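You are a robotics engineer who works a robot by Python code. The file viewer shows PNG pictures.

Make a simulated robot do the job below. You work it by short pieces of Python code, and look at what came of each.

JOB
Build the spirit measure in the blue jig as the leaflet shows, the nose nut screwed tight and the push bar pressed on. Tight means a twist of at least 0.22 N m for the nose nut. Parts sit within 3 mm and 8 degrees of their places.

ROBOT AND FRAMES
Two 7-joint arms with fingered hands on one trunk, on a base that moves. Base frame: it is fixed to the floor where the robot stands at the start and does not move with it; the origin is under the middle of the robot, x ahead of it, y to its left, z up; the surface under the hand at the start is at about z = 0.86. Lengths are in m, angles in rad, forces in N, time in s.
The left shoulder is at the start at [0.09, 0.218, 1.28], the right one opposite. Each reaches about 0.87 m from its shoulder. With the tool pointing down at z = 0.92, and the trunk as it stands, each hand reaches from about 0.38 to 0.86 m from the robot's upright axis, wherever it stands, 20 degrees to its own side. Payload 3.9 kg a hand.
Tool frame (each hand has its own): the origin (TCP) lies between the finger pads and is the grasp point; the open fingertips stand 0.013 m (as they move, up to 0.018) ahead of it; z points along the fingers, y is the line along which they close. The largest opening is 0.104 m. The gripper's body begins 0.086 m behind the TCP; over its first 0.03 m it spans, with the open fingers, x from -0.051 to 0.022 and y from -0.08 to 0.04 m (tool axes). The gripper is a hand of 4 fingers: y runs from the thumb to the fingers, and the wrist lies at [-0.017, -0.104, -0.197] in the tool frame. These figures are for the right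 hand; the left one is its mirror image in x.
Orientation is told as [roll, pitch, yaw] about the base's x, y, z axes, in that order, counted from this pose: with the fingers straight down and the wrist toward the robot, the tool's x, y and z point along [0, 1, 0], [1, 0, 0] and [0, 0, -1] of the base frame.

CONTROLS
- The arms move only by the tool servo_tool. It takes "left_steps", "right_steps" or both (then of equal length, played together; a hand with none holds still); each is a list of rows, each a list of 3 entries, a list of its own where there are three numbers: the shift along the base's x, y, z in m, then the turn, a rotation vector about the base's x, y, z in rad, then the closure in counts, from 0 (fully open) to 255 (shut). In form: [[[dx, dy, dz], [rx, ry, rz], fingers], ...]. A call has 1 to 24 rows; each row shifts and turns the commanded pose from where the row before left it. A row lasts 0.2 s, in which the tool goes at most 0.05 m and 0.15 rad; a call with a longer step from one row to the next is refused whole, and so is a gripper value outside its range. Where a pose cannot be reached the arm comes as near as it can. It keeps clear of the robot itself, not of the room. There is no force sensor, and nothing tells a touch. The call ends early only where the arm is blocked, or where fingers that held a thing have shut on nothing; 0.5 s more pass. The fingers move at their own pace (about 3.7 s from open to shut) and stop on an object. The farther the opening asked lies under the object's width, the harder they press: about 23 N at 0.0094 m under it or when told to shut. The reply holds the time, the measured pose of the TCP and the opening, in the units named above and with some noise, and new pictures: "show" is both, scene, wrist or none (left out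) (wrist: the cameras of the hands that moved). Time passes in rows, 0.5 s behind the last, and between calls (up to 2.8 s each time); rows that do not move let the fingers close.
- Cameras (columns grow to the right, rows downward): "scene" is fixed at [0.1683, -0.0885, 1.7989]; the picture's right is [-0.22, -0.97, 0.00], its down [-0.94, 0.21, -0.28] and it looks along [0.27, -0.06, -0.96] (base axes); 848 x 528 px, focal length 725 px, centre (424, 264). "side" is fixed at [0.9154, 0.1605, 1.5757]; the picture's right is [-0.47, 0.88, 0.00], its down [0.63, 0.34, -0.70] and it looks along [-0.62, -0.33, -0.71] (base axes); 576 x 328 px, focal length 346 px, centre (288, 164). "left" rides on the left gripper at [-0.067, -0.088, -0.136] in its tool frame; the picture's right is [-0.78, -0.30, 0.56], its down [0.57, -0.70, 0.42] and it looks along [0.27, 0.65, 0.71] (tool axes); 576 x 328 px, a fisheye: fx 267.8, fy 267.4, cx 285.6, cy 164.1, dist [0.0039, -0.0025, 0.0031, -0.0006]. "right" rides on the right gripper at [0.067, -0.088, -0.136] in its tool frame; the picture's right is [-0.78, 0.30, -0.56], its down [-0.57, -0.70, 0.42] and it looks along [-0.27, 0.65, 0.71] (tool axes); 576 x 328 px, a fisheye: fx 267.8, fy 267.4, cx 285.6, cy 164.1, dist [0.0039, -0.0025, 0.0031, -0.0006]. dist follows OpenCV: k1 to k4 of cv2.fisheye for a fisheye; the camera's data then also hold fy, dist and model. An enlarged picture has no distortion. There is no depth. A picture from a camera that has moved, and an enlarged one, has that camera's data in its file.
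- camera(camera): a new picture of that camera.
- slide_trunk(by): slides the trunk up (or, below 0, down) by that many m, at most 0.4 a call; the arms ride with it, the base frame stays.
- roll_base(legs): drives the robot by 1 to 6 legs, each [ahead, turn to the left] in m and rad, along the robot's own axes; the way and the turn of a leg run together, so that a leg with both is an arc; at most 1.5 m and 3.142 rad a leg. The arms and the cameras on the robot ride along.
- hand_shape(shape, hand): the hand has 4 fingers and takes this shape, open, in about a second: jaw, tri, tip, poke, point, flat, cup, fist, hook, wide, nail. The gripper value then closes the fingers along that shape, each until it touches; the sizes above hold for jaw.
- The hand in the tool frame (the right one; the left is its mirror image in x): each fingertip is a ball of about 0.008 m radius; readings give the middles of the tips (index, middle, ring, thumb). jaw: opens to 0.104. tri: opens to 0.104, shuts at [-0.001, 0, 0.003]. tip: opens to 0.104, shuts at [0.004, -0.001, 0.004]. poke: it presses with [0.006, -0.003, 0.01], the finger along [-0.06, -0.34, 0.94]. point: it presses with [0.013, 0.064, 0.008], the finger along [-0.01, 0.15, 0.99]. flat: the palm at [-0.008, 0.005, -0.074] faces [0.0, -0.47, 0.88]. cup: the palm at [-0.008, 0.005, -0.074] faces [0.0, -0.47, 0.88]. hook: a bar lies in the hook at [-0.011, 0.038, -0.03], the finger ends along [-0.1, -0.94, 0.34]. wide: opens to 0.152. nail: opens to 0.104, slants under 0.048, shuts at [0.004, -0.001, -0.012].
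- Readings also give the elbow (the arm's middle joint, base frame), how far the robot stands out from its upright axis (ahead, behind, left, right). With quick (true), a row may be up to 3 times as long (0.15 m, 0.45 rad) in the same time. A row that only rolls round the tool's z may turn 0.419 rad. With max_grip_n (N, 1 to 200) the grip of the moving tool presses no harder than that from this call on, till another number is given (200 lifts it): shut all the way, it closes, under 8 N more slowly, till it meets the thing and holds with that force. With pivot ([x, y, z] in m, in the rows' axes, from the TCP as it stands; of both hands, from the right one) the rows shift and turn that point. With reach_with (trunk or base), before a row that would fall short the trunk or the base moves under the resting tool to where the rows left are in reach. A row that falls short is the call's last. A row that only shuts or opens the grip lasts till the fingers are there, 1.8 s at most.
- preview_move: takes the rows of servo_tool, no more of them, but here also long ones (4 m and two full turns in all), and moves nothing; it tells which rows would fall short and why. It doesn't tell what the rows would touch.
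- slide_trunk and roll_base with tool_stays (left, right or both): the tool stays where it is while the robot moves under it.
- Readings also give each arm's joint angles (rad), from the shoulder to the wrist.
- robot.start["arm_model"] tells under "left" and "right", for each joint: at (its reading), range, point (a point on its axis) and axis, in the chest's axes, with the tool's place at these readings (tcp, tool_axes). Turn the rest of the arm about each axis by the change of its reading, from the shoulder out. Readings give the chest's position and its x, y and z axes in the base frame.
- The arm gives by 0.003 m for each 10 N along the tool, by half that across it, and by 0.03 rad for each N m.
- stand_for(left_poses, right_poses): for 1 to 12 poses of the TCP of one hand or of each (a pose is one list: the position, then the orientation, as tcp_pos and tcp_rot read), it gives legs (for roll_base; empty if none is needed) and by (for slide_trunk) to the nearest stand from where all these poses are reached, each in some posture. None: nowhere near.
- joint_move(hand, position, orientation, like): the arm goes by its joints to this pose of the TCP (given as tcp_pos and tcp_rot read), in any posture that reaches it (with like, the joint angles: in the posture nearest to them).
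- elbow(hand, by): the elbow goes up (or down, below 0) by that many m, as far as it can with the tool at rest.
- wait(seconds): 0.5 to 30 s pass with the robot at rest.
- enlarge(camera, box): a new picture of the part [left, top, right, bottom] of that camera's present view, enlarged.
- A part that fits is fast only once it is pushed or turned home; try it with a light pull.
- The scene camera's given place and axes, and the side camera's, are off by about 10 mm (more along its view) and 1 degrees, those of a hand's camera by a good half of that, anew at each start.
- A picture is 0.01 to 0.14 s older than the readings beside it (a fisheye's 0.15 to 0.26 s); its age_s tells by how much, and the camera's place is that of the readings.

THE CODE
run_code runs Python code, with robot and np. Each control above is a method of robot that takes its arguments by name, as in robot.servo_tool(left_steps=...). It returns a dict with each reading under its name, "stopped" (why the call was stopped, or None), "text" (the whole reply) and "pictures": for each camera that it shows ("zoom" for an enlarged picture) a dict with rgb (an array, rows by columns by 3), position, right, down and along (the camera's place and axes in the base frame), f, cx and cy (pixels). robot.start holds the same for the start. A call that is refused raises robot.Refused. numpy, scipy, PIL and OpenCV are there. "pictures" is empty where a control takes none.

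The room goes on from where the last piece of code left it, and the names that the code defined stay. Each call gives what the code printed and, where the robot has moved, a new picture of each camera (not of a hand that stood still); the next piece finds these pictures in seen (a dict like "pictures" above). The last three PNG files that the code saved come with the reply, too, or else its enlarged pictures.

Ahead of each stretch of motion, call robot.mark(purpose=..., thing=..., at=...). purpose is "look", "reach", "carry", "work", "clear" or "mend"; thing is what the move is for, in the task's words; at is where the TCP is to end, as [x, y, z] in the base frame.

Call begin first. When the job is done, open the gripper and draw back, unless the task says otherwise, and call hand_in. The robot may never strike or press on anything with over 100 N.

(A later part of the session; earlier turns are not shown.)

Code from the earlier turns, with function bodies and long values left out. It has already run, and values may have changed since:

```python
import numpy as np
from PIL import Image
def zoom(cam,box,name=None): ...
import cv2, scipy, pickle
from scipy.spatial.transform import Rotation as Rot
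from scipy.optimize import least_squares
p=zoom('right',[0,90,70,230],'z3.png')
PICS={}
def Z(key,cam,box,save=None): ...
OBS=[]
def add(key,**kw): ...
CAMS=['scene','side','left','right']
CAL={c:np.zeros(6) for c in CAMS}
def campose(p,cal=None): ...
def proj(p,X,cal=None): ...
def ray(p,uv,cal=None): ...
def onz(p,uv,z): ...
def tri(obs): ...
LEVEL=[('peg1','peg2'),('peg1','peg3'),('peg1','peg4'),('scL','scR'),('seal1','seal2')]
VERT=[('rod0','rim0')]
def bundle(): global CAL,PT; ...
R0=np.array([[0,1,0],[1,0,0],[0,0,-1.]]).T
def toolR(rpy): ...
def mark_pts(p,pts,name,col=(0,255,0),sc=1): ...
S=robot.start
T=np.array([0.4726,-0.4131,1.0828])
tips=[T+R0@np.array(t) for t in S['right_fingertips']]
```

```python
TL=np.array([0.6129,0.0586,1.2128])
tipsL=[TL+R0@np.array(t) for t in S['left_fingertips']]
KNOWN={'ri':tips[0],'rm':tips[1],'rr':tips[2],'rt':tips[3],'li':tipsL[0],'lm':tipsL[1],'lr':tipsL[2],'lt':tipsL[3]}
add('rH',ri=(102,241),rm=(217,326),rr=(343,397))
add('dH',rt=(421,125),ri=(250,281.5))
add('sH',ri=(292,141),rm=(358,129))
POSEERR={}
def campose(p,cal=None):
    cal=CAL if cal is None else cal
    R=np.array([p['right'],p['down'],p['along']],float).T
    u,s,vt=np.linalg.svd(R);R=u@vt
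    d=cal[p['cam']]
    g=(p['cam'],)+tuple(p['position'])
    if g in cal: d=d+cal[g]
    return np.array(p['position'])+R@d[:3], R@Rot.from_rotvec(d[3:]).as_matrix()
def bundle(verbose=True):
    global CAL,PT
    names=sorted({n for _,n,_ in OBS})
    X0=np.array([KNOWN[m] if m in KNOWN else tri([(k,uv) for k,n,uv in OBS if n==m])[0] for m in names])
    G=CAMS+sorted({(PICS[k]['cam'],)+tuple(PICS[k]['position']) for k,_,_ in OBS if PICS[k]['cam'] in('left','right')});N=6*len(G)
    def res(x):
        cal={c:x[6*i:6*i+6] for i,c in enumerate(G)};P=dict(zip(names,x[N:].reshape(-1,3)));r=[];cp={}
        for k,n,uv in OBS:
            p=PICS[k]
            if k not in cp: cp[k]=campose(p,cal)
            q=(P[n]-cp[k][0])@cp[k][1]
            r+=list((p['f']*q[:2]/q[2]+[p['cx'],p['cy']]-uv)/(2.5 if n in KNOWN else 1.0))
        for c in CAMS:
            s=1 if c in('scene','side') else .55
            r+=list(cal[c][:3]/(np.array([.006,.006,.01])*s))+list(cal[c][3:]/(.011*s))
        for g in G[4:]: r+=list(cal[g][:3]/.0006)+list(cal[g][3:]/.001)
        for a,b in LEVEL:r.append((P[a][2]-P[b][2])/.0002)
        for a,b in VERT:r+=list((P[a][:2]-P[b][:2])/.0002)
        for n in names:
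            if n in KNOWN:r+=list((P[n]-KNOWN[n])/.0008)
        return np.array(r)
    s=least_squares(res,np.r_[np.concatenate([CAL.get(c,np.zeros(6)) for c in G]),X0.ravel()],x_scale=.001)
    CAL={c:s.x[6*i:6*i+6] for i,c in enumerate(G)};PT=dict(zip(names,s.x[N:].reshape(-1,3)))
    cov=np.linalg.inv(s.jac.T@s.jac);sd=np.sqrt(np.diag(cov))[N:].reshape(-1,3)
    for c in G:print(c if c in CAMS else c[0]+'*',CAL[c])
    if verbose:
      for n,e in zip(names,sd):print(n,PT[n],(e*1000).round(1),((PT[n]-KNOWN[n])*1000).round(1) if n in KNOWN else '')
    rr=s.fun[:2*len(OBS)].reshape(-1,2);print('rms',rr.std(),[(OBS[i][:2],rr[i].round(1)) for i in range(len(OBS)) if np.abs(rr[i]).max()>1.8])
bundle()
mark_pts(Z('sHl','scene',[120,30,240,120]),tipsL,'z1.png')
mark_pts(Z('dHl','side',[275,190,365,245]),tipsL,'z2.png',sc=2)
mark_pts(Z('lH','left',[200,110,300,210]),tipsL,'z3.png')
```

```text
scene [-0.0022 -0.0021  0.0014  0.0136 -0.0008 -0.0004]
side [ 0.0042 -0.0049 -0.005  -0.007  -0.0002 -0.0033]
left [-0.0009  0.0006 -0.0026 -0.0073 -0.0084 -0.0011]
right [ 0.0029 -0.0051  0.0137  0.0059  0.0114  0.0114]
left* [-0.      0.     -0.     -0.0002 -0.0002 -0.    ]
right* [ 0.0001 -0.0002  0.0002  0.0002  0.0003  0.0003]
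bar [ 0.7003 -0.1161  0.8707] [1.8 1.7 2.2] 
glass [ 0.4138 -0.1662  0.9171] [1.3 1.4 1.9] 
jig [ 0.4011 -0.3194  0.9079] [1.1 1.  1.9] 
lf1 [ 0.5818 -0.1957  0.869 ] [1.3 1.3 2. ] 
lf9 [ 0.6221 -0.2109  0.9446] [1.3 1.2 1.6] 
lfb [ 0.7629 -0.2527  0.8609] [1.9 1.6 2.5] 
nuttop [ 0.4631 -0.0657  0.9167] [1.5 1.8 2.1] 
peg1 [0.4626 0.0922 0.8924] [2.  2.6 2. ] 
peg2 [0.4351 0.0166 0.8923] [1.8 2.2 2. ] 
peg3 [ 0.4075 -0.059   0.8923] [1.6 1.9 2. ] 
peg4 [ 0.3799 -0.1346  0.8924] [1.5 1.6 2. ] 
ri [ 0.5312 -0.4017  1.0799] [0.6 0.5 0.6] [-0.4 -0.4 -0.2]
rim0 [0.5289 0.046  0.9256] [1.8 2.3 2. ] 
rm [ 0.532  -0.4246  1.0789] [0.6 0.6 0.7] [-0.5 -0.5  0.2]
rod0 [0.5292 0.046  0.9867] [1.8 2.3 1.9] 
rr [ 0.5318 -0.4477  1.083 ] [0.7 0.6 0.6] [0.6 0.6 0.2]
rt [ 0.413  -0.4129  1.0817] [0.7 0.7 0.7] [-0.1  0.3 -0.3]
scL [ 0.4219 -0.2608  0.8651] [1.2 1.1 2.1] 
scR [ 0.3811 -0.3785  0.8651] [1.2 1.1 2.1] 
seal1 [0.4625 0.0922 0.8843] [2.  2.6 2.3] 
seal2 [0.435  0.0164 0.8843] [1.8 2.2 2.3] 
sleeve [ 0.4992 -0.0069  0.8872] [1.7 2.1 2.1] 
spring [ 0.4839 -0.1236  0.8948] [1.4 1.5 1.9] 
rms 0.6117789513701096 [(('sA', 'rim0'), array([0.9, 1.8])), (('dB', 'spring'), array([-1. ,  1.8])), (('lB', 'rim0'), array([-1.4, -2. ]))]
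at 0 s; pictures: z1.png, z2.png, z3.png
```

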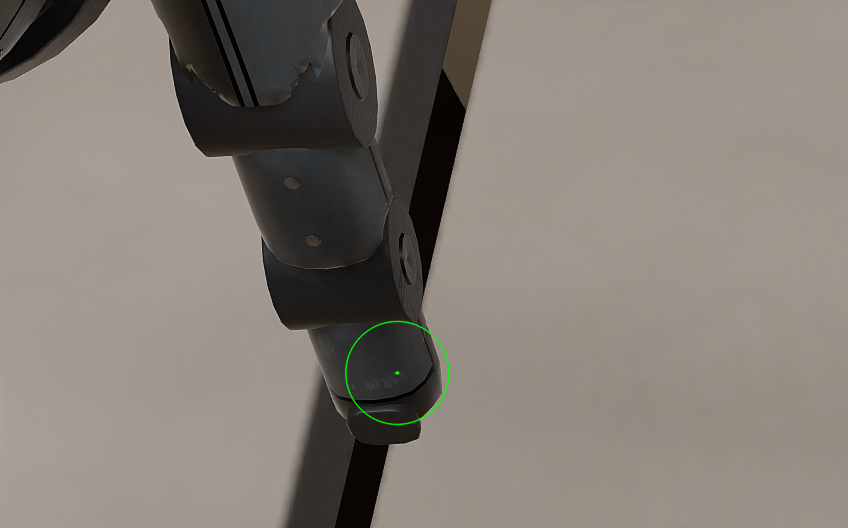

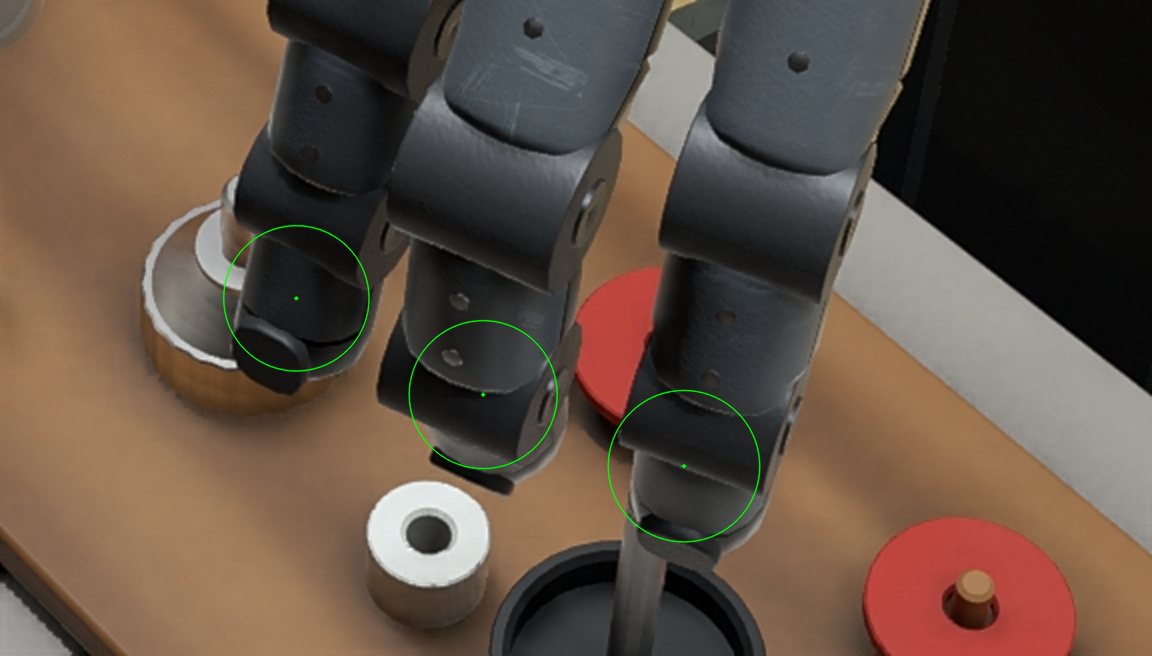

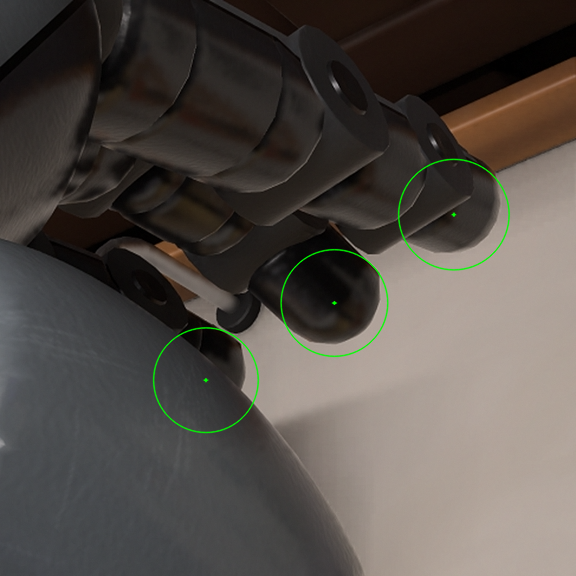

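```python
add('lH',li=(446,199),lm=(328,292))
add('dHl',li=(153,153),lm=(246.5,205),lr=(348.5,242))
add('sHl',lt=(391,378))
bundle()
def circ(c,r,n=72,Rm=None):
    t=np.linspace(0,2*np.pi,n,endpoint=False);P=np.c_[r*np.cos(t),r*np.sin(t),0*t]
    if Rm is not None:P=P@Rm.T
    return np.array(c)+P
def draw(p,curves,name=None,sc=1,gain=1.,crop=None):
    if isinstance(p,str):p=PICS[p]
    im=(255*(p['rgb']/255.)**(1/gain)).astype(np.uint8)
    if sc!=1: im=cv2.resize(im,None,fx=sc,fy=sc,interpolation=cv2.INTER_CUBIC)
    im=np.ascontiguousarray(im)
    cols=[(0,255,0),(255,255,0),(0,255,255),(255,0,255),(255,128,0),(128,128,255)]
    for i,P in enumerate(curves):
        for uv in proj(p,np.atleast_2d(P))*sc-.5:
            if np.abs(uv).max()<5000: cv2.circle(im,(int(uv[0]*16),int(uv[1]*16)),12 if np.ndim(P)>1 else 32,cols[i%6],-1,cv2.LINE_AA,4)
    if crop: im=im[int(crop[1]*sc):int(crop[3]*sc),int(crop[0]*sc):int(crop[2]*sc)]
    if name: Image.fromarray(im).save(name)
    return im
def width(k,a,b,z): return np.linalg.norm(onz(k,a,z)-onz(k,b,z))*1000
print('rim',width('sA',(277,145),(425,141),PT['rim0'][2]),'inner',width('sA',(285,145),(417,141),PT['rim0'][2]))
print('seal',width('sA',(447,418),(565,418),PT['seal2'][2]),width('sA',(489,417),(521,417),PT['seal2'][2]))
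print('sleeve',width('sA',(503,229),(573,229),PT['sleeve'][2]),width('sA',(525,229),(551,229),PT['sleeve'][2]))
print('spring',width('sB',(371,96),(419,96),PT['spring'][2]),width('sB',(377,96),(414,96),PT['spring'][2]))
print('glass',width('sB',(525,271),(672,271),PT['glass'][2]),width('sB',(538,271),(658,271),PT['glass'][2]))
print('nut',width('sB',(139,214),(291,214),.89),width('sB',(184,183),(228,183),PT['nuttop'][2]))
print('jig',width('sC',(336,248),(524,248),PT['jig'][2]),width('sC',(377,248),(485,248),PT['jig'][2]),width('sC',(383,250),(474,250),PT['jig'][2]))
print('bar',width('sD',(321,252),(422,252),PT['bar'][2]),width('sD',(342,252),(401,252),PT['bar'][2]),width('sD',(374,81),(370,432),PT['bar'][2]),width('sD',(348,400),(394,400),PT['bar'][2]))
d=onz('sD',(374,81),PT['bar'][2])-onz('sD',(370.5,432),PT['bar'][2]);print('bar dir',np.degrees(np.arctan2(d[1],d[0])))
d=PT['scL']-PT['scR'];print('jig dir',np.degrees(np.arctan2(d[1],d[0]))-90)
d=PT['peg1']-PT['peg4'];print('board dir',np.degrees(np.arctan2(d[1],d[0]))-90)
for k,uv in [('sA',(383,37)),('lB',(167,13))]:
    for z in(.92,.915): d=onz(k,uv,z)-PT['rim0'];print('tab',k,z,np.degrees(np.arctan2(d[1],d[0])),np.hypot(*d[:2]))
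print(tri([('sA',(381,37)),('lB',(167,13)),('dA',(190,281))]))
print('board corner',tri([('sA',(246,58)),('lA',(24,46))]),tri([('sA',(150,510)),('lA',(59,229)),('dA',(509,208))]),tri([('sB',(767,68)),('lA',(472,25)),('dB',(57,158))]))
print('floor',tri([('sA',(354,150)),('dA',(261,222))]))
print('post',tri([('sC',(388,77)),('dC',(220,140)),('rA',(417,149))]))
```

```text
scene [-0.0023 -0.0047  0.0028  0.0108  0.0001 -0.0007]
side [ 0.0024 -0.0061 -0.0031 -0.0074  0.0011 -0.0049]
left [-0.0006  0.0021 -0.0017 -0.0068 -0.0058 -0.0042]
right [ 0.003  -0.0053  0.014   0.0048  0.0104  0.0102]
left* [-0.      0.0001 -0.     -0.0002 -0.0002 -0.0001]
right* [ 0.0001 -0.0002  0.0002  0.0001  0.0003  0.0003]
bar [ 0.6991 -0.1167  0.871 ] [1.1 0.7 1.5] 
glass [ 0.4136 -0.1668  0.9178] [0.9 0.6 1.4] 
jig [ 0.4009 -0.3197  0.9084] [0.9 0.7 1.4] 
lf1 [ 0.581  -0.1962  0.8694] [1.  0.6 1.4] 
lf9 [ 0.6214 -0.2112  0.9447] [0.9 0.6 1.1] 
lfb [ 0.7618 -0.2531  0.8613] [1.2 1.1 1.9] 
li [0.6716 0.0463 1.2106] [0.6 0.5 0.6] [ 0.1 -0.2  0.6]
lm [0.6728 0.0699 1.2093] [0.6 0.5 0.6] [ 0.1 -0.  -0.1]
lr [0.6731 0.0935 1.2127] [0.7 0.6 0.7] [ 0.2  0.2 -0.1]
lt [0.5529 0.0583 1.2113] [0.7 0.6 0.8] [-0.4  0.  -0.3]
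nuttop [ 0.4627 -0.0665  0.9174] [1.  0.6 1.6] 
peg1 [0.462  0.091  0.8931] [1.2 0.8 1.3] 
peg2 [0.4346 0.0156 0.8931] [1.1 0.7 1.3] 
peg3 [ 0.4071 -0.0598  0.8931] [1.  0.6 1.3] 
peg4 [ 0.3797 -0.1352  0.8932] [1.  0.6 1.3] 
ri [ 0.5311 -0.4017  1.0799] [0.6 0.5 0.6] [-0.5 -0.4 -0.2]
rim0 [0.5281 0.0449 0.9264] [1.  0.6 1.2] 
rm [ 0.532  -0.4246  1.0788] [0.6 0.6 0.7] [-0.5 -0.5  0.1]
rod0 [0.5284 0.0449 0.9881] [1.  0.6 1.4] 
rr [ 0.5318 -0.4477  1.083 ] [0.7 0.6 0.6] [0.6 0.6 0.2]
rt [ 0.4131 -0.4129  1.0817] [0.7 0.7 0.7] [-0.   0.3 -0.3]
scL [ 0.4215 -0.2612  0.8656] [0.9 0.7 1.5] 
scR [ 0.3809 -0.3787  0.8656] [0.9 0.9 1.5] 
seal1 [0.4619 0.091  0.8853] [1.2 0.8 1.5] 
seal2 [0.4345 0.0154 0.8853] [1.1 0.7 1.5] 
sleeve [ 0.4985 -0.0078  0.888 ] [1.  0.7 1.4] 
spring [ 0.4834 -0.1243  0.8953] [0.9 0.6 1.3] 
rms 0.6153406087207723 [(('sA', 'rim0'), array([1. , 2.1])), (('dB', 'spring'), array([-0.9,  2. ])), (('lB', 'rim0'), array([-1.6, -2.1]))]
rim 49.98594113357264 inner 44.576741216414874
seal 40.549264393317 10.997601023968434
sleeve 24.485065361700556 9.094452848524165
spring 13.738264740428013 10.589913328035488
glass 40.380349938122386 32.96354813856664
nut 43.29321444671174 12.188502598177275
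jig 43.37887438781184 24.91978245998516 20.994079772550602
bar 21.868811891128274 12.774850510570474 84.99656745102239 9.861866986593371
bar dir -11.95486131849438
jig dir -19.04754861167966
board dir -20.00101730611506
tab sA 0.92 -21.773078734847424 0.04244287858911166
tab sA 0.915 -19.899370206832632 0.04430224766226415
tab lB 0.92 -20.545483870189475 0.04410294644833834
tab lB 0.915 -19.774482688658477 0.04446875924693223
(array([0.5696, 0.0298, 0.9162]), [np.float64(0.6), np.float64(0.17), np.float64(0.49)])
board corner (array([0.593 , 0.0854, 0.8697]), [np.float64(0.35), np.float64(0.35)]) (array([0.4345, 0.1431, 0.8709]), [np.float64(0.9), np.float64(1.41), np.float64(0.72)]) (array([ 0.4755, -0.2332,  0.8704]), [np.float64(0.87), np.float64(0.6), np.float64(0.29)])
floor (array([0.5289, 0.0455, 0.9197]), [np.float64(0.02), np.float64(0.02)])
post (array([ 0.4398, -0.3184,  0.9198]), [np.float64(0.51), np.float64(0.64), np.float64(0.16)])
at 0 s; pictures: none, as the robot has not moved
```

```python
def prev(hand,poses,start):
    rows=[];p0,y0=start
    for p,y in poses:
        rows.append([list(map(float,np.array(p)-p0)),[0,0,float(np.radians(y-y0))],0]);p0,y0=np.array(p),y
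    r=robot.preview_move(**{hand+'_steps':rows});print(r['text']);return r
J=PT['jig'].copy()
r=prev('right',[([.528,.045,1.02],45),([.528,.045,.92],45),([.528,.045,.99],45),([J[0],J[1],.99],46),([J[0],J[1],.92],46),([J[0],J[1],1.02],46),([.4345,.015,.95],0),([.4345,.015,.886],0),([J[0],J[1],1.01],0),([J[0],J[1],.94],0)],(T,0))
print(r.keys())
r=prev('right',[([J[0],J[1],.99],y) for y in range(0,200,15)],(T,0))
r=prev('right',[([J[0],J[1],.99],y) for y in range(0,-200,-15)],(T,0))
r=prev('left',[([.699,-.117,.95],-102),([.699,-.117,.87],-102),([.699,-.117,.95],-102),([.5,-.15,1.06],-60),([J[0],J[1],1.06],-19),([J[0],J[1],1.0],-19)],(TL,0))
```

```text
right hand would fall short: row 1, 2, 3, 4, 7, 8, 9 (row 1: joint 1, 2 at its end (1 is at the shoulder); short by 0.129 m and 0.209 rad; another posture of the arm reaches the last pose; with reach_with the robot looks for a place from which the rows are in reach)
right fingertips at the last pose, as now bent (base frame): [[0.46, -0.308, 0.937], [0.461, -0.331, 0.936], [0.46, -0.355, 0.94], [0.341, -0.32, 0.939]]
dict_keys(['stopped', 'text', 'right hand would fall short', 'right fingertips at the last pose, as now bent (base frame)', 'pictures'])
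every row is in reach
right fingertips at the last pose, as now bent (base frame): [[0.347, -0.347, 0.987], [0.34, -0.325, 0.986], [0.335, -0.301, 0.99], [0.459, -0.304, 0.989]]
right hand would fall short: row 3, 4, 5, 6, 7, 8, 9, 10, 11, 12, 13, 14 (row 3: joint 2, 4 at its end (1 is at the shoulder); short by 0.002 m and 0.297 rad; another posture of the arm reaches the last pose; with reach_with the robot looks for a place from which the rows are in reach)
right fingertips at the last pose, as now bent (base frame): [[0.341, -0.316, 0.987], [0.346, -0.294, 0.986], [0.353, -0.271, 0.99], [0.459, -0.335, 0.989]]
left hand would fall short: row 1, 2, 3, 4 (row 1: joint 7 at its end (1 is at the shoulder); short by 0.204 m and 1.117 rad; another posture of the arm reaches the last pose; with reach_with the robot looks for a place from which the rows are in reach)
left fingertips at the last pose, as now bent (base frame): [[0.453, -0.35, 0.997], [0.461, -0.328, 0.996], [0.469, -0.305, 1.0], [0.344, -0.299, 0.999]]
at 0 s; pictures: scene, side
```

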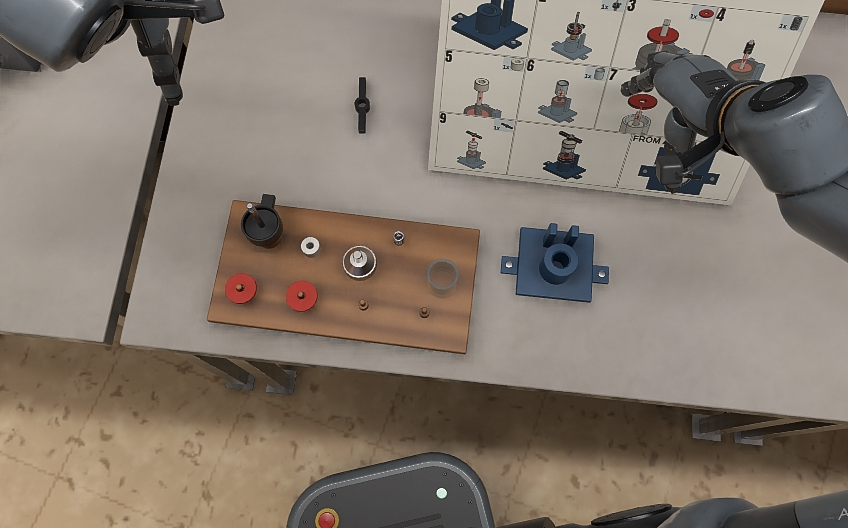

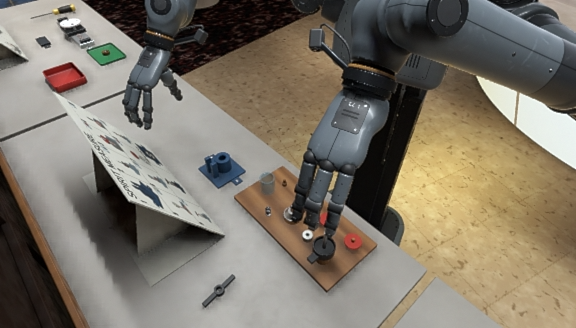

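```python
AM=S['arm_model'];CH=np.array([0,0,1.2625])
def fk(hand,q,pts=False,ch=None):
    m=AM[hand];R=np.eye(3);t=np.zeros(3);P=[];A=[];ch=CH if ch is None else ch
    for i in range(7):
        a=np.array(m['axis'][i]);a=a/np.linalg.norm(a);p=np.array(m['point'][i])
        P.append(R@p+t+ch);A.append(R@a)
        Ri=cv2.Rodrigues(a*(q[i]-m['at'][i]))[0]
        t=t+R@(p-Ri@p);R=R@Ri
    X=R@np.array(m['tcp'])+t+ch;Rt=R@np.array(m['tool_axes']).T
    return (X,Rt,np.array(P),np.array(A)) if pts else (X,Rt)
def ik(hand,X,yaw,q0,it=150,w=.05):
    rg=np.array(AM[hand]['range']);mid=rg.mean(1);hw=(rg[:,1]-rg[:,0])/2;q=np.array(q0,float);Rd=toolR([0,0,np.radians(yaw)])
    for k in range(it):
        x,R,P,A=fk(hand,q,True);e=np.r_[X-x,.3*Rot.from_matrix(Rd@R.T).as_rotvec()]
        Jm=np.vstack([np.cross(A,x-P).T,.3*A.T]);Ji=Jm.T@np.linalg.inv(Jm@Jm.T+1e-4*np.eye(6))
        dq=Ji@e+(np.eye(7)-Ji@Jm)@(-((q-mid)/hw)**5*(w*4 if k<it-10 else 0))
        q=np.clip(q+dq*min(1,.3/max(1e-9,np.abs(dq).max())),rg[:,0],rg[:,1])
    x,R,P,A=fk(hand,q,True)
    return q,np.linalg.norm(e),P[3],np.min(hw-np.abs(q-mid))
print(fk('right',S['right_joint angles'])[0],fk('left',S['left_joint angles'])[0])
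rng=np.random.default_rng(0)
def sols(hand,X,yaw,n=25):
    rg=np.array(AM[hand]['range']);out=[]
    for i in range(n):
        q,e,el,m=ik(hand,np.array(X),yaw,rng.uniform(rg[:,0],rg[:,1]))
        if e<1e-3 and not any(np.abs(q-o[0]).max()<.3 for o in out):out.append((q,el,m))
    for o in sorted(out,key=lambda o:-o[2]):print('  ',o[0].round(2),o[1].round(2),round(o[2],2))
print('body');sols('right',[.528,.045,.92],45)
print('jig');sols('right',[J[0],J[1],.95],45)
print('jig0');sols('right',[J[0],J[1],.99],0)
print('bar');sols('left',[.699,-.117,.87],-102)
print('barjig');sols('left',[J[0],J[1],1.0],-19)
```

```text
[ 0.4726 -0.4131  1.083 ] [0.6127 0.06   1.2122]
body
   [ 0.58  0.46 -0.9   1.87  0.52 -1.18  0.38] [ 0.25 -0.31  1.05] 0.64
   [ 0.97  0.73 -1.33  1.91  0.67 -0.9   0.76] [ 0.32 -0.36  1.16] 0.6
   [ 1.64  0.71 -1.89  1.6  -1.86  0.43 -2.43] [ 0.37 -0.3   1.32] 0.57
   [ 0.39  0.14 -0.35  1.67 -2.68  1.33  2.88] [ 0.21 -0.24  1.01] 0.12
   [ 2.12  0.31 -2.54  1.57 -1.35 -0.1  -2.32] [ 0.35 -0.16  1.41] 0.03
jig
   [-0.44  1.13  0.22  1.98 -1.57  1.01  2.37] [ 0.01 -0.48  1.15] 0.54
   [-0.65  1.65  0.11  1.99 -1.08  0.56  2.21] [ 0.04 -0.51  1.29] 0.51
   [ 0.36  2.   -1.12  2.14 -0.46  0.29  1.7 ] [ 0.09 -0.5   1.36] 0.37
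   [-0.13  2.06 -0.67  2.17 -0.17  0.24  1.47] [ 0.09 -0.49  1.38] 0.35
   [ 1.8  -0.18  2.31  2.05 -0.99 -1.68 -2.38] [ 0.35 -0.09  1.29] 0.22
   [-0.44  0.98  0.22  2.35  1.27 -1.15 -0.41] [-0.01 -0.46  1.12] 0.16
   [ 0.63  2.02 -1.2   2.41  1.75 -0.28 -0.37] [ 0.08 -0.49  1.37] 0.1
   [-0.62  2.53 -0.05  2.04 -2.48 -0.36 -2.01] [ 0.18 -0.4   1.45] 0.04
jig0
   [ 0.47  2.14 -0.86  2.35 -2.03  0.48 -2.14] [ 0.07 -0.48  1.4 ] 0.16
   [-0.23  0.16  0.55  2.39 -2.59  1.64  2.85] [ 0.02 -0.28  0.98] 0.12
   [ 2.94  1.52  2.46  2.42 -0.19 -0.4   2.2 ] [ 0.11 -0.45  1.46] 0.03
bar
barjig
   [ 1.71 -0.1  -1.59  1.48  0.93 -1.3   1.78] [0.34 0.07 1.28] 0.3
   [ 1.98 -0.14 -1.64  1.12 -1.81  1.07 -1.64] [0.32 0.04 1.34] 0.26
at 0 s; pictures: none, as the robot has not moved
```

```python
def prev(hand,poses,start):
    rows=[];p0,y0=start
    for p,y in poses:
        rows.append([list(map(float,np.array(p)-p0)),[0,0,float(np.radians(y-y0))],0]);p0,y0=np.array(p),y
    r=robot.preview_move(**{hand+'_steps':rows});print(r['text'].split('\n')[0][:230]);return r
for y in (45,60,70,90):
    print(y);r=prev('right',[([.45,-.3,1.04],y),([.5,-.1,1.02],y),([.528,.045,1.02],y),([.528,.045,.92],y),([.528,.045,.99],y),([J[0],J[1],.99],y),([J[0],J[1],.92],y),([J[0],J[1],1.02],y),([.4345,.015,.95],y),([.4345,.015,.886],y),([.462,.091,.886],y),([.4136,-.167,.9],y),([J[0],J[1],1.01],y),([J[0],J[1],.94],y)],(T,0))
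for y in (-80,-60,-40,-20,0,35):
    print('L',y);r=prev('left',[([.528,.045,1.02],y),([.528,.045,.92],y),([.528,.045,.99],y),([J[0],J[1],.99],y),([J[0],J[1],.92],y),([J[0],J[1],1.02],y),([.4345,.015,.95],y),([.4345,.015,.886],y),([.462,.091,.886],y)],(TL,0))
for y in (-12,-50,-60,-70):
    print('Lbar',y);r=prev('left',[([.699,-.117,.95],y),([.699,-.117,.87],y),([.699,-.117,.95],y),([.5,-.15,1.06],y+40),([J[0],J[1],1.06],y+83),([J[0],J[1],1.0],y+83)],(TL,0))
q=np.array([0.97,0.73,-1.33,1.91,0.67,-0.9,0.76])
for X,y in [([.528,.045,.92],45),([.462,.091,.886],20),([.4136,-.167,.9],20),([J[0],J[1],.92],45),([J[0],J[1],1.03],45),([J[0],J[1],1.03],20),([J[0],J[1],1.03],0),([J[0],J[1],.99],45),([J[0],J[1],.99],90),([J[0],J[1],.99],135),([J[0],J[1],.99],180)]:
    q,e,el,m=ik('right',np.array(X),y,q);print(np.round(X,2),y,q.round(2),round(e,4),el.round(2),round(m,2))
```

```text
45
every row is in reach
60
every row is in reach
70
every row is in reach
90
every row is in reach
L -80
left hand would fall short: row 1, 2, 3, 4, 5, 6, 7, 8, 9 (row 1: joint 7 at its end (1 is at the shoulder); short by 0.098 m and 0.646 rad; another posture of the arm reaches the last pose; with reach_with the robot looks for a p
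L -60
left hand would fall short: row 1, 2, 3, 4 (row 1: joint 7 at its end (1 is at the shoulder); short by 0.049 m and 0.262 rad; another posture of the arm reaches the last pose; with reach_with the robot looks for a place from which
L -40
every row is in reach
L -20
every row is in reach
L 0
left hand would fall short: row 4, 5, 6 (row 4: the arm would meet the robot's body; short by 0.02 m and 0.0 rad; another posture of the arm reaches the last pose; with reach_with the robot looks for a place from which the rows ar
L 35
left hand would fall short: row 4, 5, 6, 7 (row 4: the arm would meet the robot's body; short by 0.085 m and 0.0 rad; another posture of the arm reaches the last pose; with reach_with the robot looks for a place from which the row
Lbar -12
left hand would fall short: row 5, 6 (row 5: the arm would meet the robot's body; short by 0.12 m and 0.454 rad; no clear posture reaches the last pose from here; with reach_with the robot looks for a place from which the rows are
Lbar -50
left hand would fall short: row 1, 2, 3, 4, 5, 6 (row 1: joint 7 at its end (1 is at the shoulder); short by 0.082 m and 0.209 rad; no clear posture reaches the last pose from here; it does with the tool turned by [-0.506, 0.105, 
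Lbar -60
left hand would fall short: row 1, 2, 3, 4, 5, 6 (row 1: joint 7 at its end (1 is at the shoulder); short by 0.119 m and 0.384 rad; no clear posture reaches the last pose from here; it does with the tool turned by [-0.489, -0.209,
Lbar -70
left hand would fall short: row 1, 2, 3, 4, 5, 6 (row 1: joint 7 at its end (1 is at the shoulder); short by 0.146 m and 0.541 rad; no clear posture reaches the last pose from here; it does with the tool turned by [-0.262, -0.052,
[0.53 0.04 0.92] 45 [ 0.85  0.68 -1.2   1.9   0.65 -0.98  0.66] 0.0 [ 0.3  -0.35  1.13] 0.61
[0.46 0.09 0.89] 20 [ 0.68  0.43 -1.29  1.9   0.16 -1.35  1.21] 0.0 [ 0.27 -0.29  1.06] 0.62
[ 0.41 -0.17  0.9 ] 20 [ 0.14  1.28 -0.9   2.43  0.23 -0.94  1.04] 0.0 [ 0.12 -0.49  1.16] 0.09
[ 0.4  -0.32  0.92] 45 [-0.71  2.1  -0.15  2.2   0.47  0.12  0.86] 0.0 [ 0.12 -0.48  1.38] 0.31
[ 0.4  -0.32  1.03] 45 [ 0.55  2.2  -1.16  2.23 -0.43  0.44  1.81] 0.0 [ 0.05 -0.47  1.41] 0.29
[ 0.4  -0.32  1.03] 20 [ 0.3   2.37 -0.98  2.4  -0.28  0.07  2.07] 0.0 [ 0.06 -0.44  1.45] 0.11
[ 0.4  -0.32  1.03] 0 [ 0.25  2.44 -0.9   2.51  0.25 -0.3   1.89] 0.0603 [ 0.06 -0.43  1.47] 0.0
[ 0.4  -0.32  0.99] 45 [ 0.37  2.12 -1.08  2.2  -0.38  0.34  1.7 ] 0.0 [ 0.07 -0.48  1.39] 0.31
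[ 0.4  -0.32  0.99] 90 [ 0.4   1.81 -0.88  1.85 -0.69  1.03  1.38] 0.0 [ 0.11 -0.51  1.32] 0.66
[ 0.4  -0.32  0.99] 135 [ 0.99  1.58 -1.36  1.67 -0.91  1.5   0.92] 0.0 [ 0.18 -0.49  1.3 ] 0.51
[ 0.4  -0.32  0.99] 180 [ 1.36  1.43 -1.71  1.67 -1.14  1.7   0.4 ] 0.0 [ 0.23 -0.47  1.32] 0.3
at 0 s; pictures: scene, side
```

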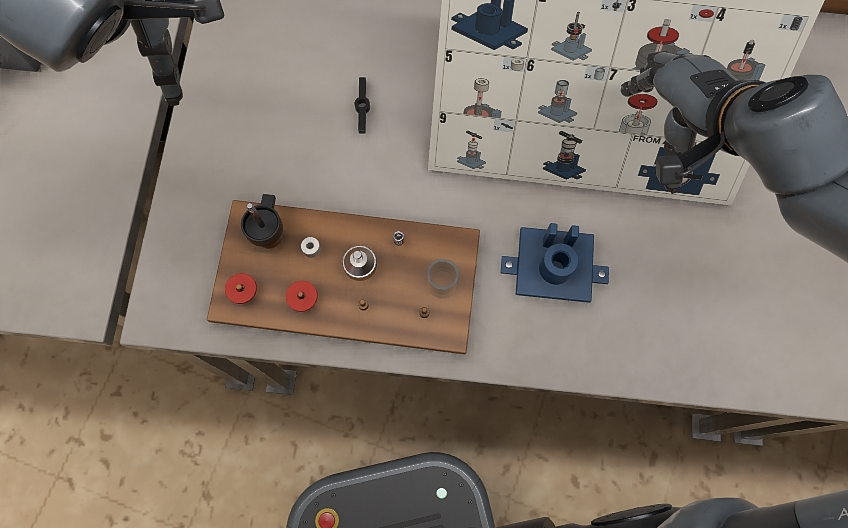

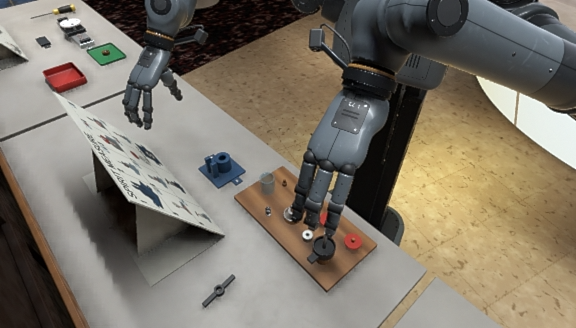

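```python
CMD={'p':T.copy(),'yaw':0.,'g':0};LOG=[]
def show(r):
    global LAST
    LAST=r;LOG.append((CMD['p'].copy(),CMD['yaw'],CMD['g'],{k:v for k,v in r.items() if k not in('pictures','text')}))
    print('t',r['time'],'stop',r['stopped'],'cmd',CMD['p'],round(CMD['yaw'],1),'err mm',((np.array(r['right_tcp_pos'])-CMD['p'])*1000).round(1),'rot err',(np.array(r['right_tcp_rot'])-[0,0,np.radians(CMD['yaw'])]).round(3),'w',r['right_grip_width'])
    print('  tips',r['right_fingertips'],'q',r['right_joint angles'],'chest',r['chest position'])
def mkrows(P,Y,G):
    rows=[];p,y=CMD['p'].copy(),CMD['yaw']
    for a,b,g in zip(P,Y,G):
        rows.append([[float(v) for v in a-p],[0.,0.,float(np.radians(b-y))],int(round(g))]);p,y=np.array(a),b
    return rows
def run(P,Y=None,G=None,check=True,**kw):
    P=np.array(P,float);n=len(P)
    Y=np.broadcast_to(CMD['yaw'] if Y is None else Y,n);G=np.broadcast_to(CMD['g'] if G is None else G,n)
    rows=mkrows(P,Y,G)
    if check:
        t=robot.preview_move(right_steps=rows)['text']
        if not t.startswith('every row'): raise Exception(t)
    r=robot.servo_tool(right_steps=rows,**kw)
    CMD.update(p=P[-1].copy(),yaw=float(Y[-1]),g=int(round(G[-1])));show(r)
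    if r['stopped']:print(r['text'])
    return r
def ease(n,a=.3):
    t=(np.arange(n)+.5)/n;v=np.minimum(1,np.minimum(t,1-t)/a);return np.cumsum(v)/v.sum()
def path(wps,n=None,rad=.04,vmax=.045,start=None):
    W=[CMD['p'].copy() if start is None else np.array(start)]+[np.array(w,float) for w in wps];pts=[W[0]]
    for i in range(1,len(W)-1):
        a,b,c=W[i-1],W[i],W[i+1];la,lc=np.linalg.norm(a-b),np.linalg.norm(c-b)
        u=b+(a-b)/la*min(rad,la*.45);v=b+(c-b)/lc*min(rad,lc*.45)
        pts+=[(1-t)**2*u+2*t*(1-t)*b+t*t*v for t in np.linspace(0,1,12)]
    pts=np.array(pts+[W[-1]]);s=np.r_[0,np.cumsum(np.linalg.norm(np.diff(pts,axis=0),axis=1))]
    if n is None:n=max(3,int(np.ceil(s[-1]/vmax/.7)))
    e=ease(n)*s[-1];return np.array([np.interp(e,s,pts[:,i]) for i in range(3)]).T
B=(PT['rod0']+PT['rim0'])/2
robot.mark(purpose='reach',thing='body of the spirit measure',at=[float(B[0]),float(B[1]),0.921])
r=robot.hand_shape(shape='tri',hand='right');show(r)
P=path([[.46,-.28,1.05],[B[0],B[1],1.015]],n=16,rad=.1)
Y=np.r_[60*ease(9,.2),[60]*7];G=np.linspace(0,50,16)
run(P,Y,G);
```

```text
t 0.9 stop None cmd [ 0.4726 -0.4131  1.0828] 0.0 err mm [0.5 0.4 0.5] rot err [ 0.001 -0.001  0.001] w 0.1038
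  tips [[0.0118, 0.059, 0.0027], [-0.011, 0.0599, 0.0041], [-0.0296, -0.0071, -0.0515], [-0.0001, -0.0595, 0.0008]] q [-0.003, 2.555, -0.672, 2.197, 0.316, 0.105, 1.967] chest [-0.0004, -0.0006, 1.2625]
Traceback (most recent call last):
  File "code15", line 40, in <module>
    run(P,Y,G);
    ~~~^^^^^^^
  File "code15", line 19, in run
    if not t.startswith('every row'): raise Exception(t)
                                      ^^^^^^^^^^^^^^^^^^
Exception: right hand would fall short: row 11, 12, 13, 14, 15, 16 (row 11: joint 1, 2 at its end (1 is at the shoulder); short by 0.032 m and 0.0 rad; another posture of the arm reaches the last pose; with reach_with the robot looks for a place from which the rows are in reach)
right fingertips at the last pose, as now bent (base frame): [[0.547, 0.102, 1.012], [0.568, 0.092, 1.011], [0.55, 0.024, 1.066], [0.498, -0.007, 1.014]]
at 1 s; pictures: scene, side
```

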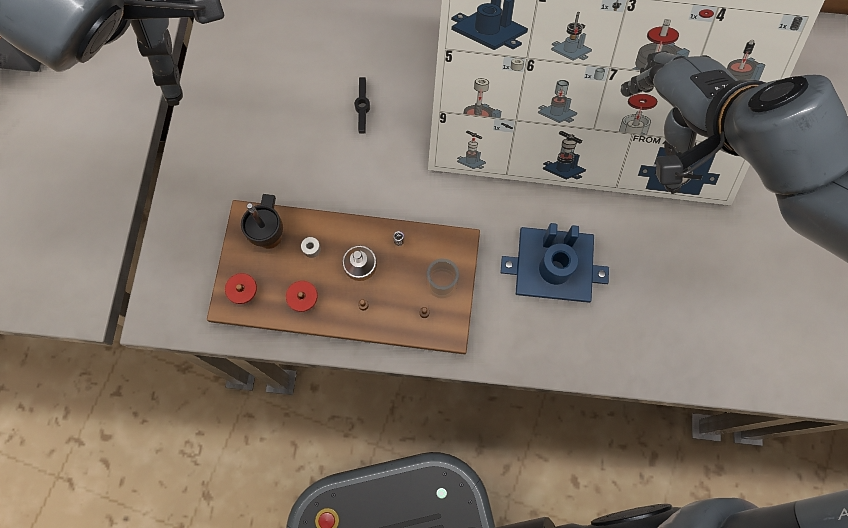

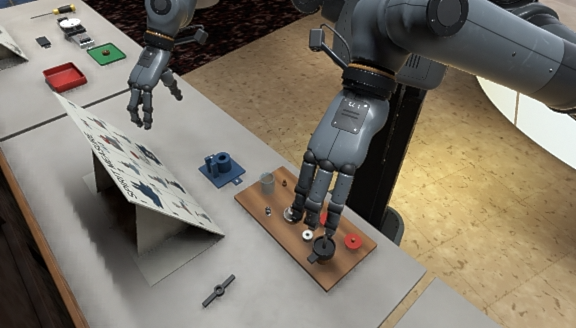

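```python
def test(P,Y):
    return robot.preview_move(right_steps=mkrows(P,np.broadcast_to(Y,len(P)),[0]*len(P)))['text'].split('\n')[0][:110]
for wp in ([.45,-.33,1.03],[.47,-.36,1.02],[.44,-.36,1.0]):
  for n1,yy in ((8,60),(9,70)):
    P1=T+np.outer(np.linspace(0,1,n1+1)[1:]**1.8,np.array(wp)-T)
    n2=11;v=np.array([.75,.95,1,1,1,1,1,1,.8,.5,.2]);P2=np.array(wp)+np.outer(np.cumsum(v)/v.sum(),np.array([B[0],B[1],1.015])-wp)
    print(wp,yy,test(np.vstack([P1,P2]),np.r_[yy*ease(n1,.1),np.linspace(yy,60,n2)]))
q0=np.array(LAST['right_joint angles'])
q1,e,el,m=ik('right',np.array([B[0],B[1],1.015]),60,[0.97,0.73,-1.33,1.91,0.67,-0.9,0.76]);print(q1,e,el,m)
for t in np.linspace(0,1,11):
    X,R,Pj,A=fk('right',q0+(q1-q0)*t,True);print(X,np.degrees(Rot.from_matrix(R@R0.T).as_euler('xyz')).round(0),Pj[3].round(2))
```

```text
[0.45, -0.33, 1.03] 60 every row is in reach
[0.45, -0.33, 1.03] 70 every row is in reach
[0.47, -0.36, 1.02] 60 every row is in reach
[0.47, -0.36, 1.02] 70 every row is in reach
[0.44, -0.36, 1.0] 60 every row is in reach
[0.44, -0.36, 1.0] 70 every row is in reach
[ 1.0881  0.8161 -1.1534  1.9917  1.0943 -0.9719  0.3662] 4.241110892792982e-16 [ 0.3283 -0.3665  1.2011] 0.5215492297491784
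[ 0.4726 -0.4131  1.083 ] [ 0. -0. -0.] [ 0.09 -0.4   1.49]
[ 0.5011 -0.4194  1.0867] [ 2. -7. -1.] [ 0.08 -0.44  1.46]
[ 0.5264 -0.4171  1.0816] [  4. -12.  -1.] [ 0.08 -0.47  1.42]
[ 0.55   -0.4021  1.069 ] [  5. -14.  -1.] [ 0.09 -0.49  1.38]
[ 0.5717 -0.3715  1.052 ] [  7. -14.   0.] [ 0.11 -0.5   1.34]
[ 0.5901 -0.3245  1.0344] [  8. -13.   4.] [ 0.14 -0.51  1.29]
[ 0.6022 -0.2624  1.0197] [  8. -12.  11.] [ 0.17 -0.5   1.26]
[ 0.6043 -0.1887  1.0105] [ 7. -9. 20.] [ 0.21 -0.48  1.23]
[ 0.5935 -0.1087  1.0075] [ 5. -7. 31.] [ 0.25 -0.45  1.21]
[ 0.568  -0.0287  1.0097] [ 3. -4. 45.] [ 0.29 -0.41  1.2 ]
[0.5282 0.0449 1.015 ] [-0.  0. 60.] [ 0.33 -0.37  1.2 ]
at 1 s; pictures: scene, side
```

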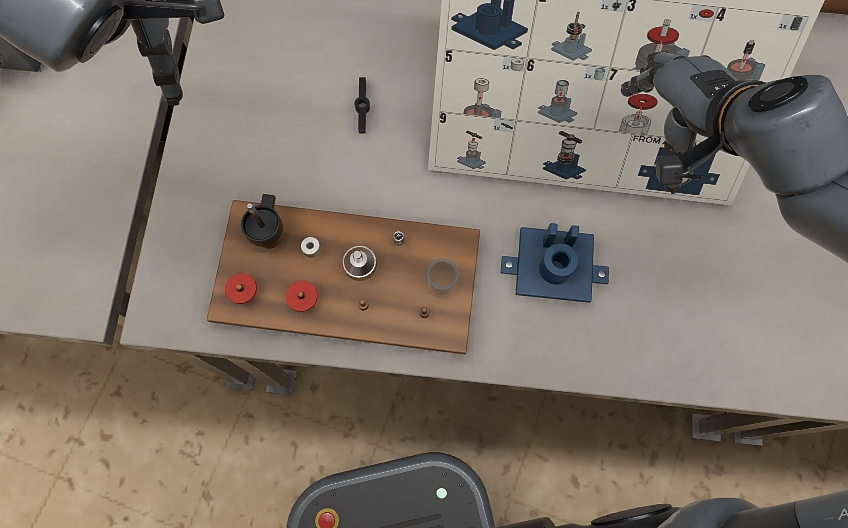

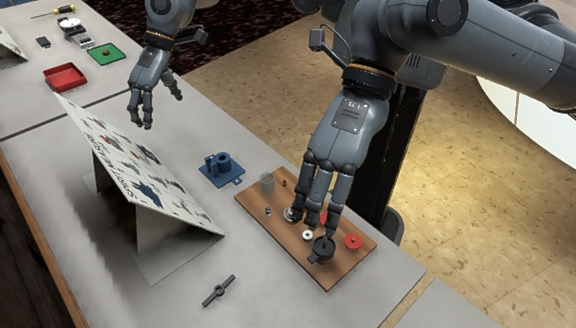

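```python
wp=np.array([.46,-.33,1.03]);n1=8
P1=T+np.outer(np.linspace(0,1,n1+1)[1:]**1.8,wp-T)
v=np.array([.75,.95,1,1,1,1,1,1,.8,.5,.2]);P2=wp+np.outer(np.cumsum(v)/v.sum(),np.array([B[0],B[1],1.015])-wp)
r=run(np.vstack([P1,P2]),np.r_[60*ease(n1,.1),[60]*11],np.linspace(0,50,19))
def ZA(key,cam,X,half=.04,save=None):
    "enlarge round a 3D point"
    X=np.array(X,float)
    p=dict(robot.camera(camera=cam)['pictures'][cam]) if cam in('left','right') else dict(S['pictures'][cam])
    p['cam']=cam;C,R=campose(p);q=(X-C)@R
    if cam in('left','right'):
        th=np.arctan2(np.hypot(*q[:2]),q[2]);uv=q[:2]/np.hypot(*q[:2])*th*p['f']+[p['cx'],p['cy']];h=half/np.linalg.norm(q)*p['f'];hx=hy=h
    else:
        uv=p['f']*q[:2]/q[2]+[p['cx'],p['cy']];hy=half/q[2]*p['f'];hx=hy*p['rgb'].shape[1]/p['rgb'].shape[0]
    H,W=p['rgb'].shape[:2]
    box=[int(max(0,round(uv[0]-hx))),int(max(0,round(uv[1]-hy))),int(min(W,round(uv[0]+hx))),int(min(H,round(uv[1]+hy)))]
    return Z(key,cam,box,save)
Z('leaf','scene',[600,60,810,210],'z1.png')
p=ZA('r1a','right',PT['rim0']+[0,0,.025],.05);print(p['position'],p['f'],p['cx'],p['cy']);draw(p,[circ(PT['rim0'],.025),PT['rod0']],'z2.png',gain=1.5)
p=ZA('d1a','side',PT['rim0']+[0,0,.02],.075);draw(p,[circ(PT['rim0'],.025),PT['rod0']],'z3.png',sc=2,gain=1.5);
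```

```text
Traceback (most recent call last):
  File "code17", line 5, in <module>
    r=run(np.vstack([P1,P2]),np.r_[60*ease(n1,.1),[60]*11],np.linspace(0,50,19))
  File "code15", line 19, in run
    if not t.startswith('every row'): raise Exception(t)
                                      ^^^^^^^^^^^^^^^^^^
Exception: right hand would fall short: row 14, 15, 16, 17, 18, 19 (row 14: joint 1, 2 at its end (1 is at the shoulder); short by 0.005 m and 0.0 rad; another posture of the arm reaches the last pose; with reach_with the robot looks for a place from which the rows are in reach)
right fingertips at the last pose, as now bent (base frame): [[0.547, 0.102, 1.013], [0.567, 0.091, 1.012], [0.55, 0.024, 1.067], [0.498, -0.007, 1.015]]
at 1 s; pictures: scene, side
```

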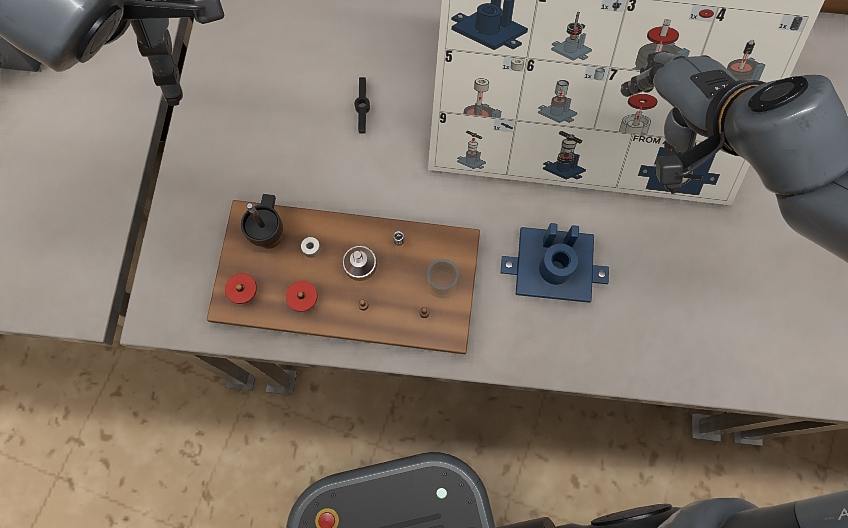

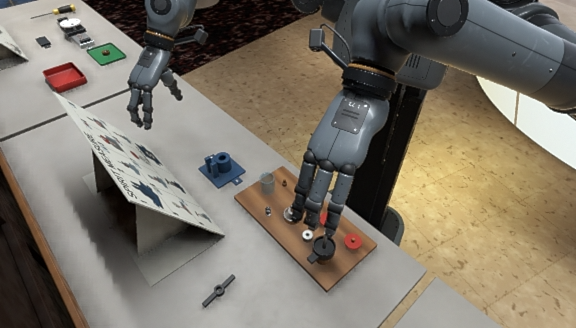

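```python
def ZA(key,cam,X,half=.04,save=None):
    "enlarge round a 3D point"
    X=np.array(X,float)
    p=dict(robot.camera(camera=cam)['pictures'][cam]) if cam in('left','right') else dict(S['pictures'][cam])
    p['cam']=cam;C,R=campose(p);q=(X-C)@R
    if cam in('left','right'):
        th=np.arctan2(np.hypot(*q[:2]),q[2]);uv=q[:2]/np.hypot(*q[:2])*th*p['f']+[p['cx'],p['cy']];h=half/np.linalg.norm(q)*p['f'];hx=hy=h
    else:
        uv=p['f']*q[:2]/q[2]+[p['cx'],p['cy']];hy=half/q[2]*p['f'];hx=hy*p['rgb'].shape[1]/p['rgb'].shape[0]
    H,W=p['rgb'].shape[:2]
    box=[int(max(0,round(uv[0]-hx))),int(max(0,round(uv[1]-hy))),int(min(W,round(uv[0]+hx))),int(min(H,round(uv[1]+hy)))]
    return Z(key,cam,box,save)
def ike(hand,X,yaw,q0,ez,it=80):
    q=np.array(q0,float);Rd=toolR([0,0,np.radians(yaw)]) if np.ndim(yaw)==0 else yaw
    for k in range(it):
        x,R,P,A=fk(hand,q,True);e=np.r_[X-x,.3*Rot.from_matrix(Rd@R.T).as_rotvec(),ez-P[3][2]]
        je=np.cross(A,P[3]-P)[:,2]*(np.arange(7)<3)
        Jm=np.vstack([np.cross(A,x-P).T,.3*A.T,je]);dq=Jm.T@np.linalg.solve(Jm@Jm.T+1e-5*np.eye(7),e)
        q=q+dq*min(1,.1/max(1e-9,np.abs(dq).max()))
    rg=np.array(AM[hand]['range']);return q,np.linalg.norm(e),min((q-rg[:,0]).min(),(rg[:,1]-q).min())
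for nm,qs in (('A',[-0.44,0.98,0.22,2.35,1.27,-1.15,-0.41]),('B',[-0.44,1.13,0.22,1.98,-1.57,1.01,2.37])):
  for yy in (60,90):
    q=qs;print(nm,yy)
    for X,y in [([J[0],J[1],.92],yy),([J[0],J[1],1.05],yy),([.4136,-.167,1.0],yy),([.4136,-.167,.9],yy),([.4345,.015,.886],yy),([.462,.091,.886],yy),([.528,.045,1.0],yy),([J[0],J[1],.99],yy),([J[0],J[1],.99],135),([J[0],J[1],.99],180)]:
        q,e,m=ike('right',np.array(X),y,q,1.2);print('  ',np.round(X,2),y,q.round(2),round(e,4),round(m,2))
q=np.array(LAST['right_joint angles'])
for ez in np.arange(1.48,1.15,-.04):
    q,e,m=ike('right',T,0,q,ez);print(round(ez,2),q.round(2),round(e,4),round(m,2))
```

```text
A 60
   [ 0.4  -0.32  0.92] 60 [-0.41  1.34  0.06  2.22  1.62 -0.9  -0.72] 0.0 0.29
   [ 0.4  -0.32  1.05] 60 [-0.43  1.29  0.49  2.33  1.79 -1.23 -0.57] 0.0 0.19
   [ 0.41 -0.17  1.  ] 60 [ 0.1   1.37 -0.33  2.5   1.31 -0.95 -0.06] 0.0 0.02
   [ 0.41 -0.17  0.9 ] 60 [ 0.26  1.39 -0.82  2.36  1.05 -0.66 -0.02] 0.0 0.15
   [0.43 0.02 0.89] 60 [ 1.06  0.95 -1.64  2.14  0.55 -0.65  0.79] 0.0 0.37
   [0.46 0.09 0.89] 60 [ 1.2   0.69 -1.68  1.93  0.63 -0.66  0.87] 0.0 0.58
   [0.53 0.04 1.  ] 60 [ 1.09  0.82 -1.2   1.98  1.07 -0.93  0.38] 0.0 0.53
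   [ 0.4  -0.32  0.99] 60 [-0.46  1.3   0.32  2.3   1.7  -1.08 -0.64] 0.0 0.22
   [ 0.4  -0.32  0.99] 135 [ 0.32  1.32 -0.31  1.96  2.01 -1.78 -1.71] 0.0 0.23
   [ 0.4  -0.32  0.99] 180 [ 0.57  1.25 -0.59  2.01  1.85 -2.08 -2.23] 0.0 -0.07
A 90
   [ 0.4  -0.32  0.92] 90 [-0.09  1.37 -0.15  2.05  1.9  -1.19 -1.25] 0.0 0.47
   [ 0.4  -0.32  1.05] 90 [-0.12  1.33  0.26  2.14  2.01 -1.5  -1.05] 0.0 0.37
   [ 0.41 -0.17  1.  ] 90 [ 0.35  1.33 -0.43  2.32  1.76 -1.14 -0.72] 0.0 0.2
   [ 0.41 -0.17  0.9 ] 90 [ 0.47  1.33 -0.85  2.21  1.65 -0.88 -0.83] 0.0 0.31
   [0.43 0.02 0.89] 90 [ 1.07  0.91 -1.48  2.05  1.33 -0.65 -0.27] 0.0 0.47
   [0.46 0.09 0.89] 90 [ 1.2   0.66 -1.53  1.82  1.37 -0.63 -0.2 ] 0.0 0.69
   [0.53 0.04 1.  ] 90 [ 1.11  0.74 -1.09  1.78  1.57 -1.03 -0.43] 0.0 0.73
   [ 0.4  -0.32  0.99] 90 [-0.15  1.35  0.1   2.12  1.95 -1.36 -1.14] 0.0 0.4
   [ 0.4  -0.32  0.99] 135 [ 0.32  1.32 -0.31  1.96  2.01 -1.78 -1.71] 0.0 0.23
   [ 0.4  -0.32  0.99] 180 [ 0.57  1.25 -0.59  2.01  1.85 -2.08 -2.23] 0.0 -0.07
B 60
   [ 0.4  -0.32  0.92] 60 [-0.35  1.36 -0.07  1.85 -1.25  0.89  1.98] 0.0 0.66
   [ 0.4  -0.32  1.05] 60 [-0.38  1.31  0.35  1.96 -1.28  1.23  2.21] 0.0 0.55
   [ 0.41 -0.17  1.  ] 60 [ 0.18  1.36 -0.35  2.13 -1.56  0.94  2.67] 0.0 0.33
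   [ 0.41 -0.17  0.9 ] 60 [ 0.32  1.37 -0.78  2.01 -1.6   0.65  2.58] 0.0 0.43
   [0.43 0.02 0.89] 60 [ 1.05  0.92 -1.4   1.87 -2.05  0.64  3.38] 0.0 -0.38
   [0.46 0.09 0.89] 60 [ 1.19  0.67 -1.46  1.64 -2.03  0.65  3.45] 0.0 -0.45
   [0.53 0.04 1.  ] 60 [ 1.09  0.78 -1.08  1.62 -1.79  0.93  3.08] 0.0 -0.08
   [ 0.4  -0.32  0.99] 60 [-0.4   1.33  0.19  1.93 -1.29  1.07  2.11] 0.0 0.58
   [ 0.4  -0.32  0.99] 135 [ 0.38  1.32 -0.5   1.61 -1.22  1.78  1.08] 0.0 0.23
   [ 0.4  -0.32  0.99] 180 [ 0.62  1.24 -0.7   1.63 -1.5   2.08  0.51] 0.0 -0.07
B 90
   [ 0.4  -0.32  0.92] 90 [-0.02  1.39 -0.36  1.69 -1.12  1.19  1.51] 0.0 0.82
   [ 0.4  -0.32  1.05] 90 [-0.07  1.35  0.07  1.8  -1.15  1.5   1.75] 0.0 0.51
   [ 0.41 -0.17  1.  ] 90 [ 0.42  1.32 -0.58  1.95 -1.26  1.14  2.05] 0.0 0.56
   [ 0.41 -0.17  0.9 ] 90 [ 0.54  1.32 -0.99  1.84 -1.22  0.87  1.86] 0.0 0.68
   [0.43 0.02 0.89] 90 [ 1.09  0.88 -1.5   1.67 -1.33  0.64  2.3 ] 0.0 0.7
   [0.46 0.09 0.89] 90 [ 1.21  0.63 -1.57  1.44 -1.26  0.62  2.34] 0.0 0.66
   [0.53 0.04 1.  ] 90 [ 1.13  0.71 -1.14  1.39 -1.35  1.03  2.29] 0.0 0.71
   [ 0.4  -0.32  0.99] 90 [-0.09  1.37 -0.09  1.77 -1.15  1.36  1.64] 0.0 0.65
   [ 0.4  -0.32  0.99] 135 [ 0.38  1.32 -0.5   1.61 -1.22  1.78  1.08] 0.0 0.23
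   [ 0.4  -0.32  0.99] 180 [ 0.62  1.24 -0.7   1.63 -1.5   2.08  0.51] 0.0 -0.07
1.48 [ 0.05  2.48 -0.69  2.1  -0.22  0.18  2.46] 0.0 0.09
1.44 [ 0.32  2.29 -0.78  2.   -0.93  0.38  3.04] 0.0 -0.04
1.4 [ 0.81  2.17 -1.13  1.99 -1.24  0.54  3.22] 0.0 -0.22
1.36 [ 1.58  2.14 -1.81  1.99 -1.45  0.69  3.28] 0.0 -0.28
1.32 [ 2.16  2.21 -2.3   1.97 -1.6   0.82  3.29] 0.0 -0.29
1.28 [ 2.47  2.32 -2.51  1.96 -1.71  0.95  3.27] 0.0 -0.27
1.24 [ 2.65  2.45 -2.59  1.95 -1.81  1.07  3.24] 0.0 -0.24
1.2 [ 2.78  2.58 -2.62  1.94 -1.91  1.19  3.2 ] 0.0 -0.2
1.16 [ 2.89  2.73 -2.62  1.95 -2.01  1.32  3.14] 0.0 -0.17
at 1 s; pictures: none, as the robot has not moved
```

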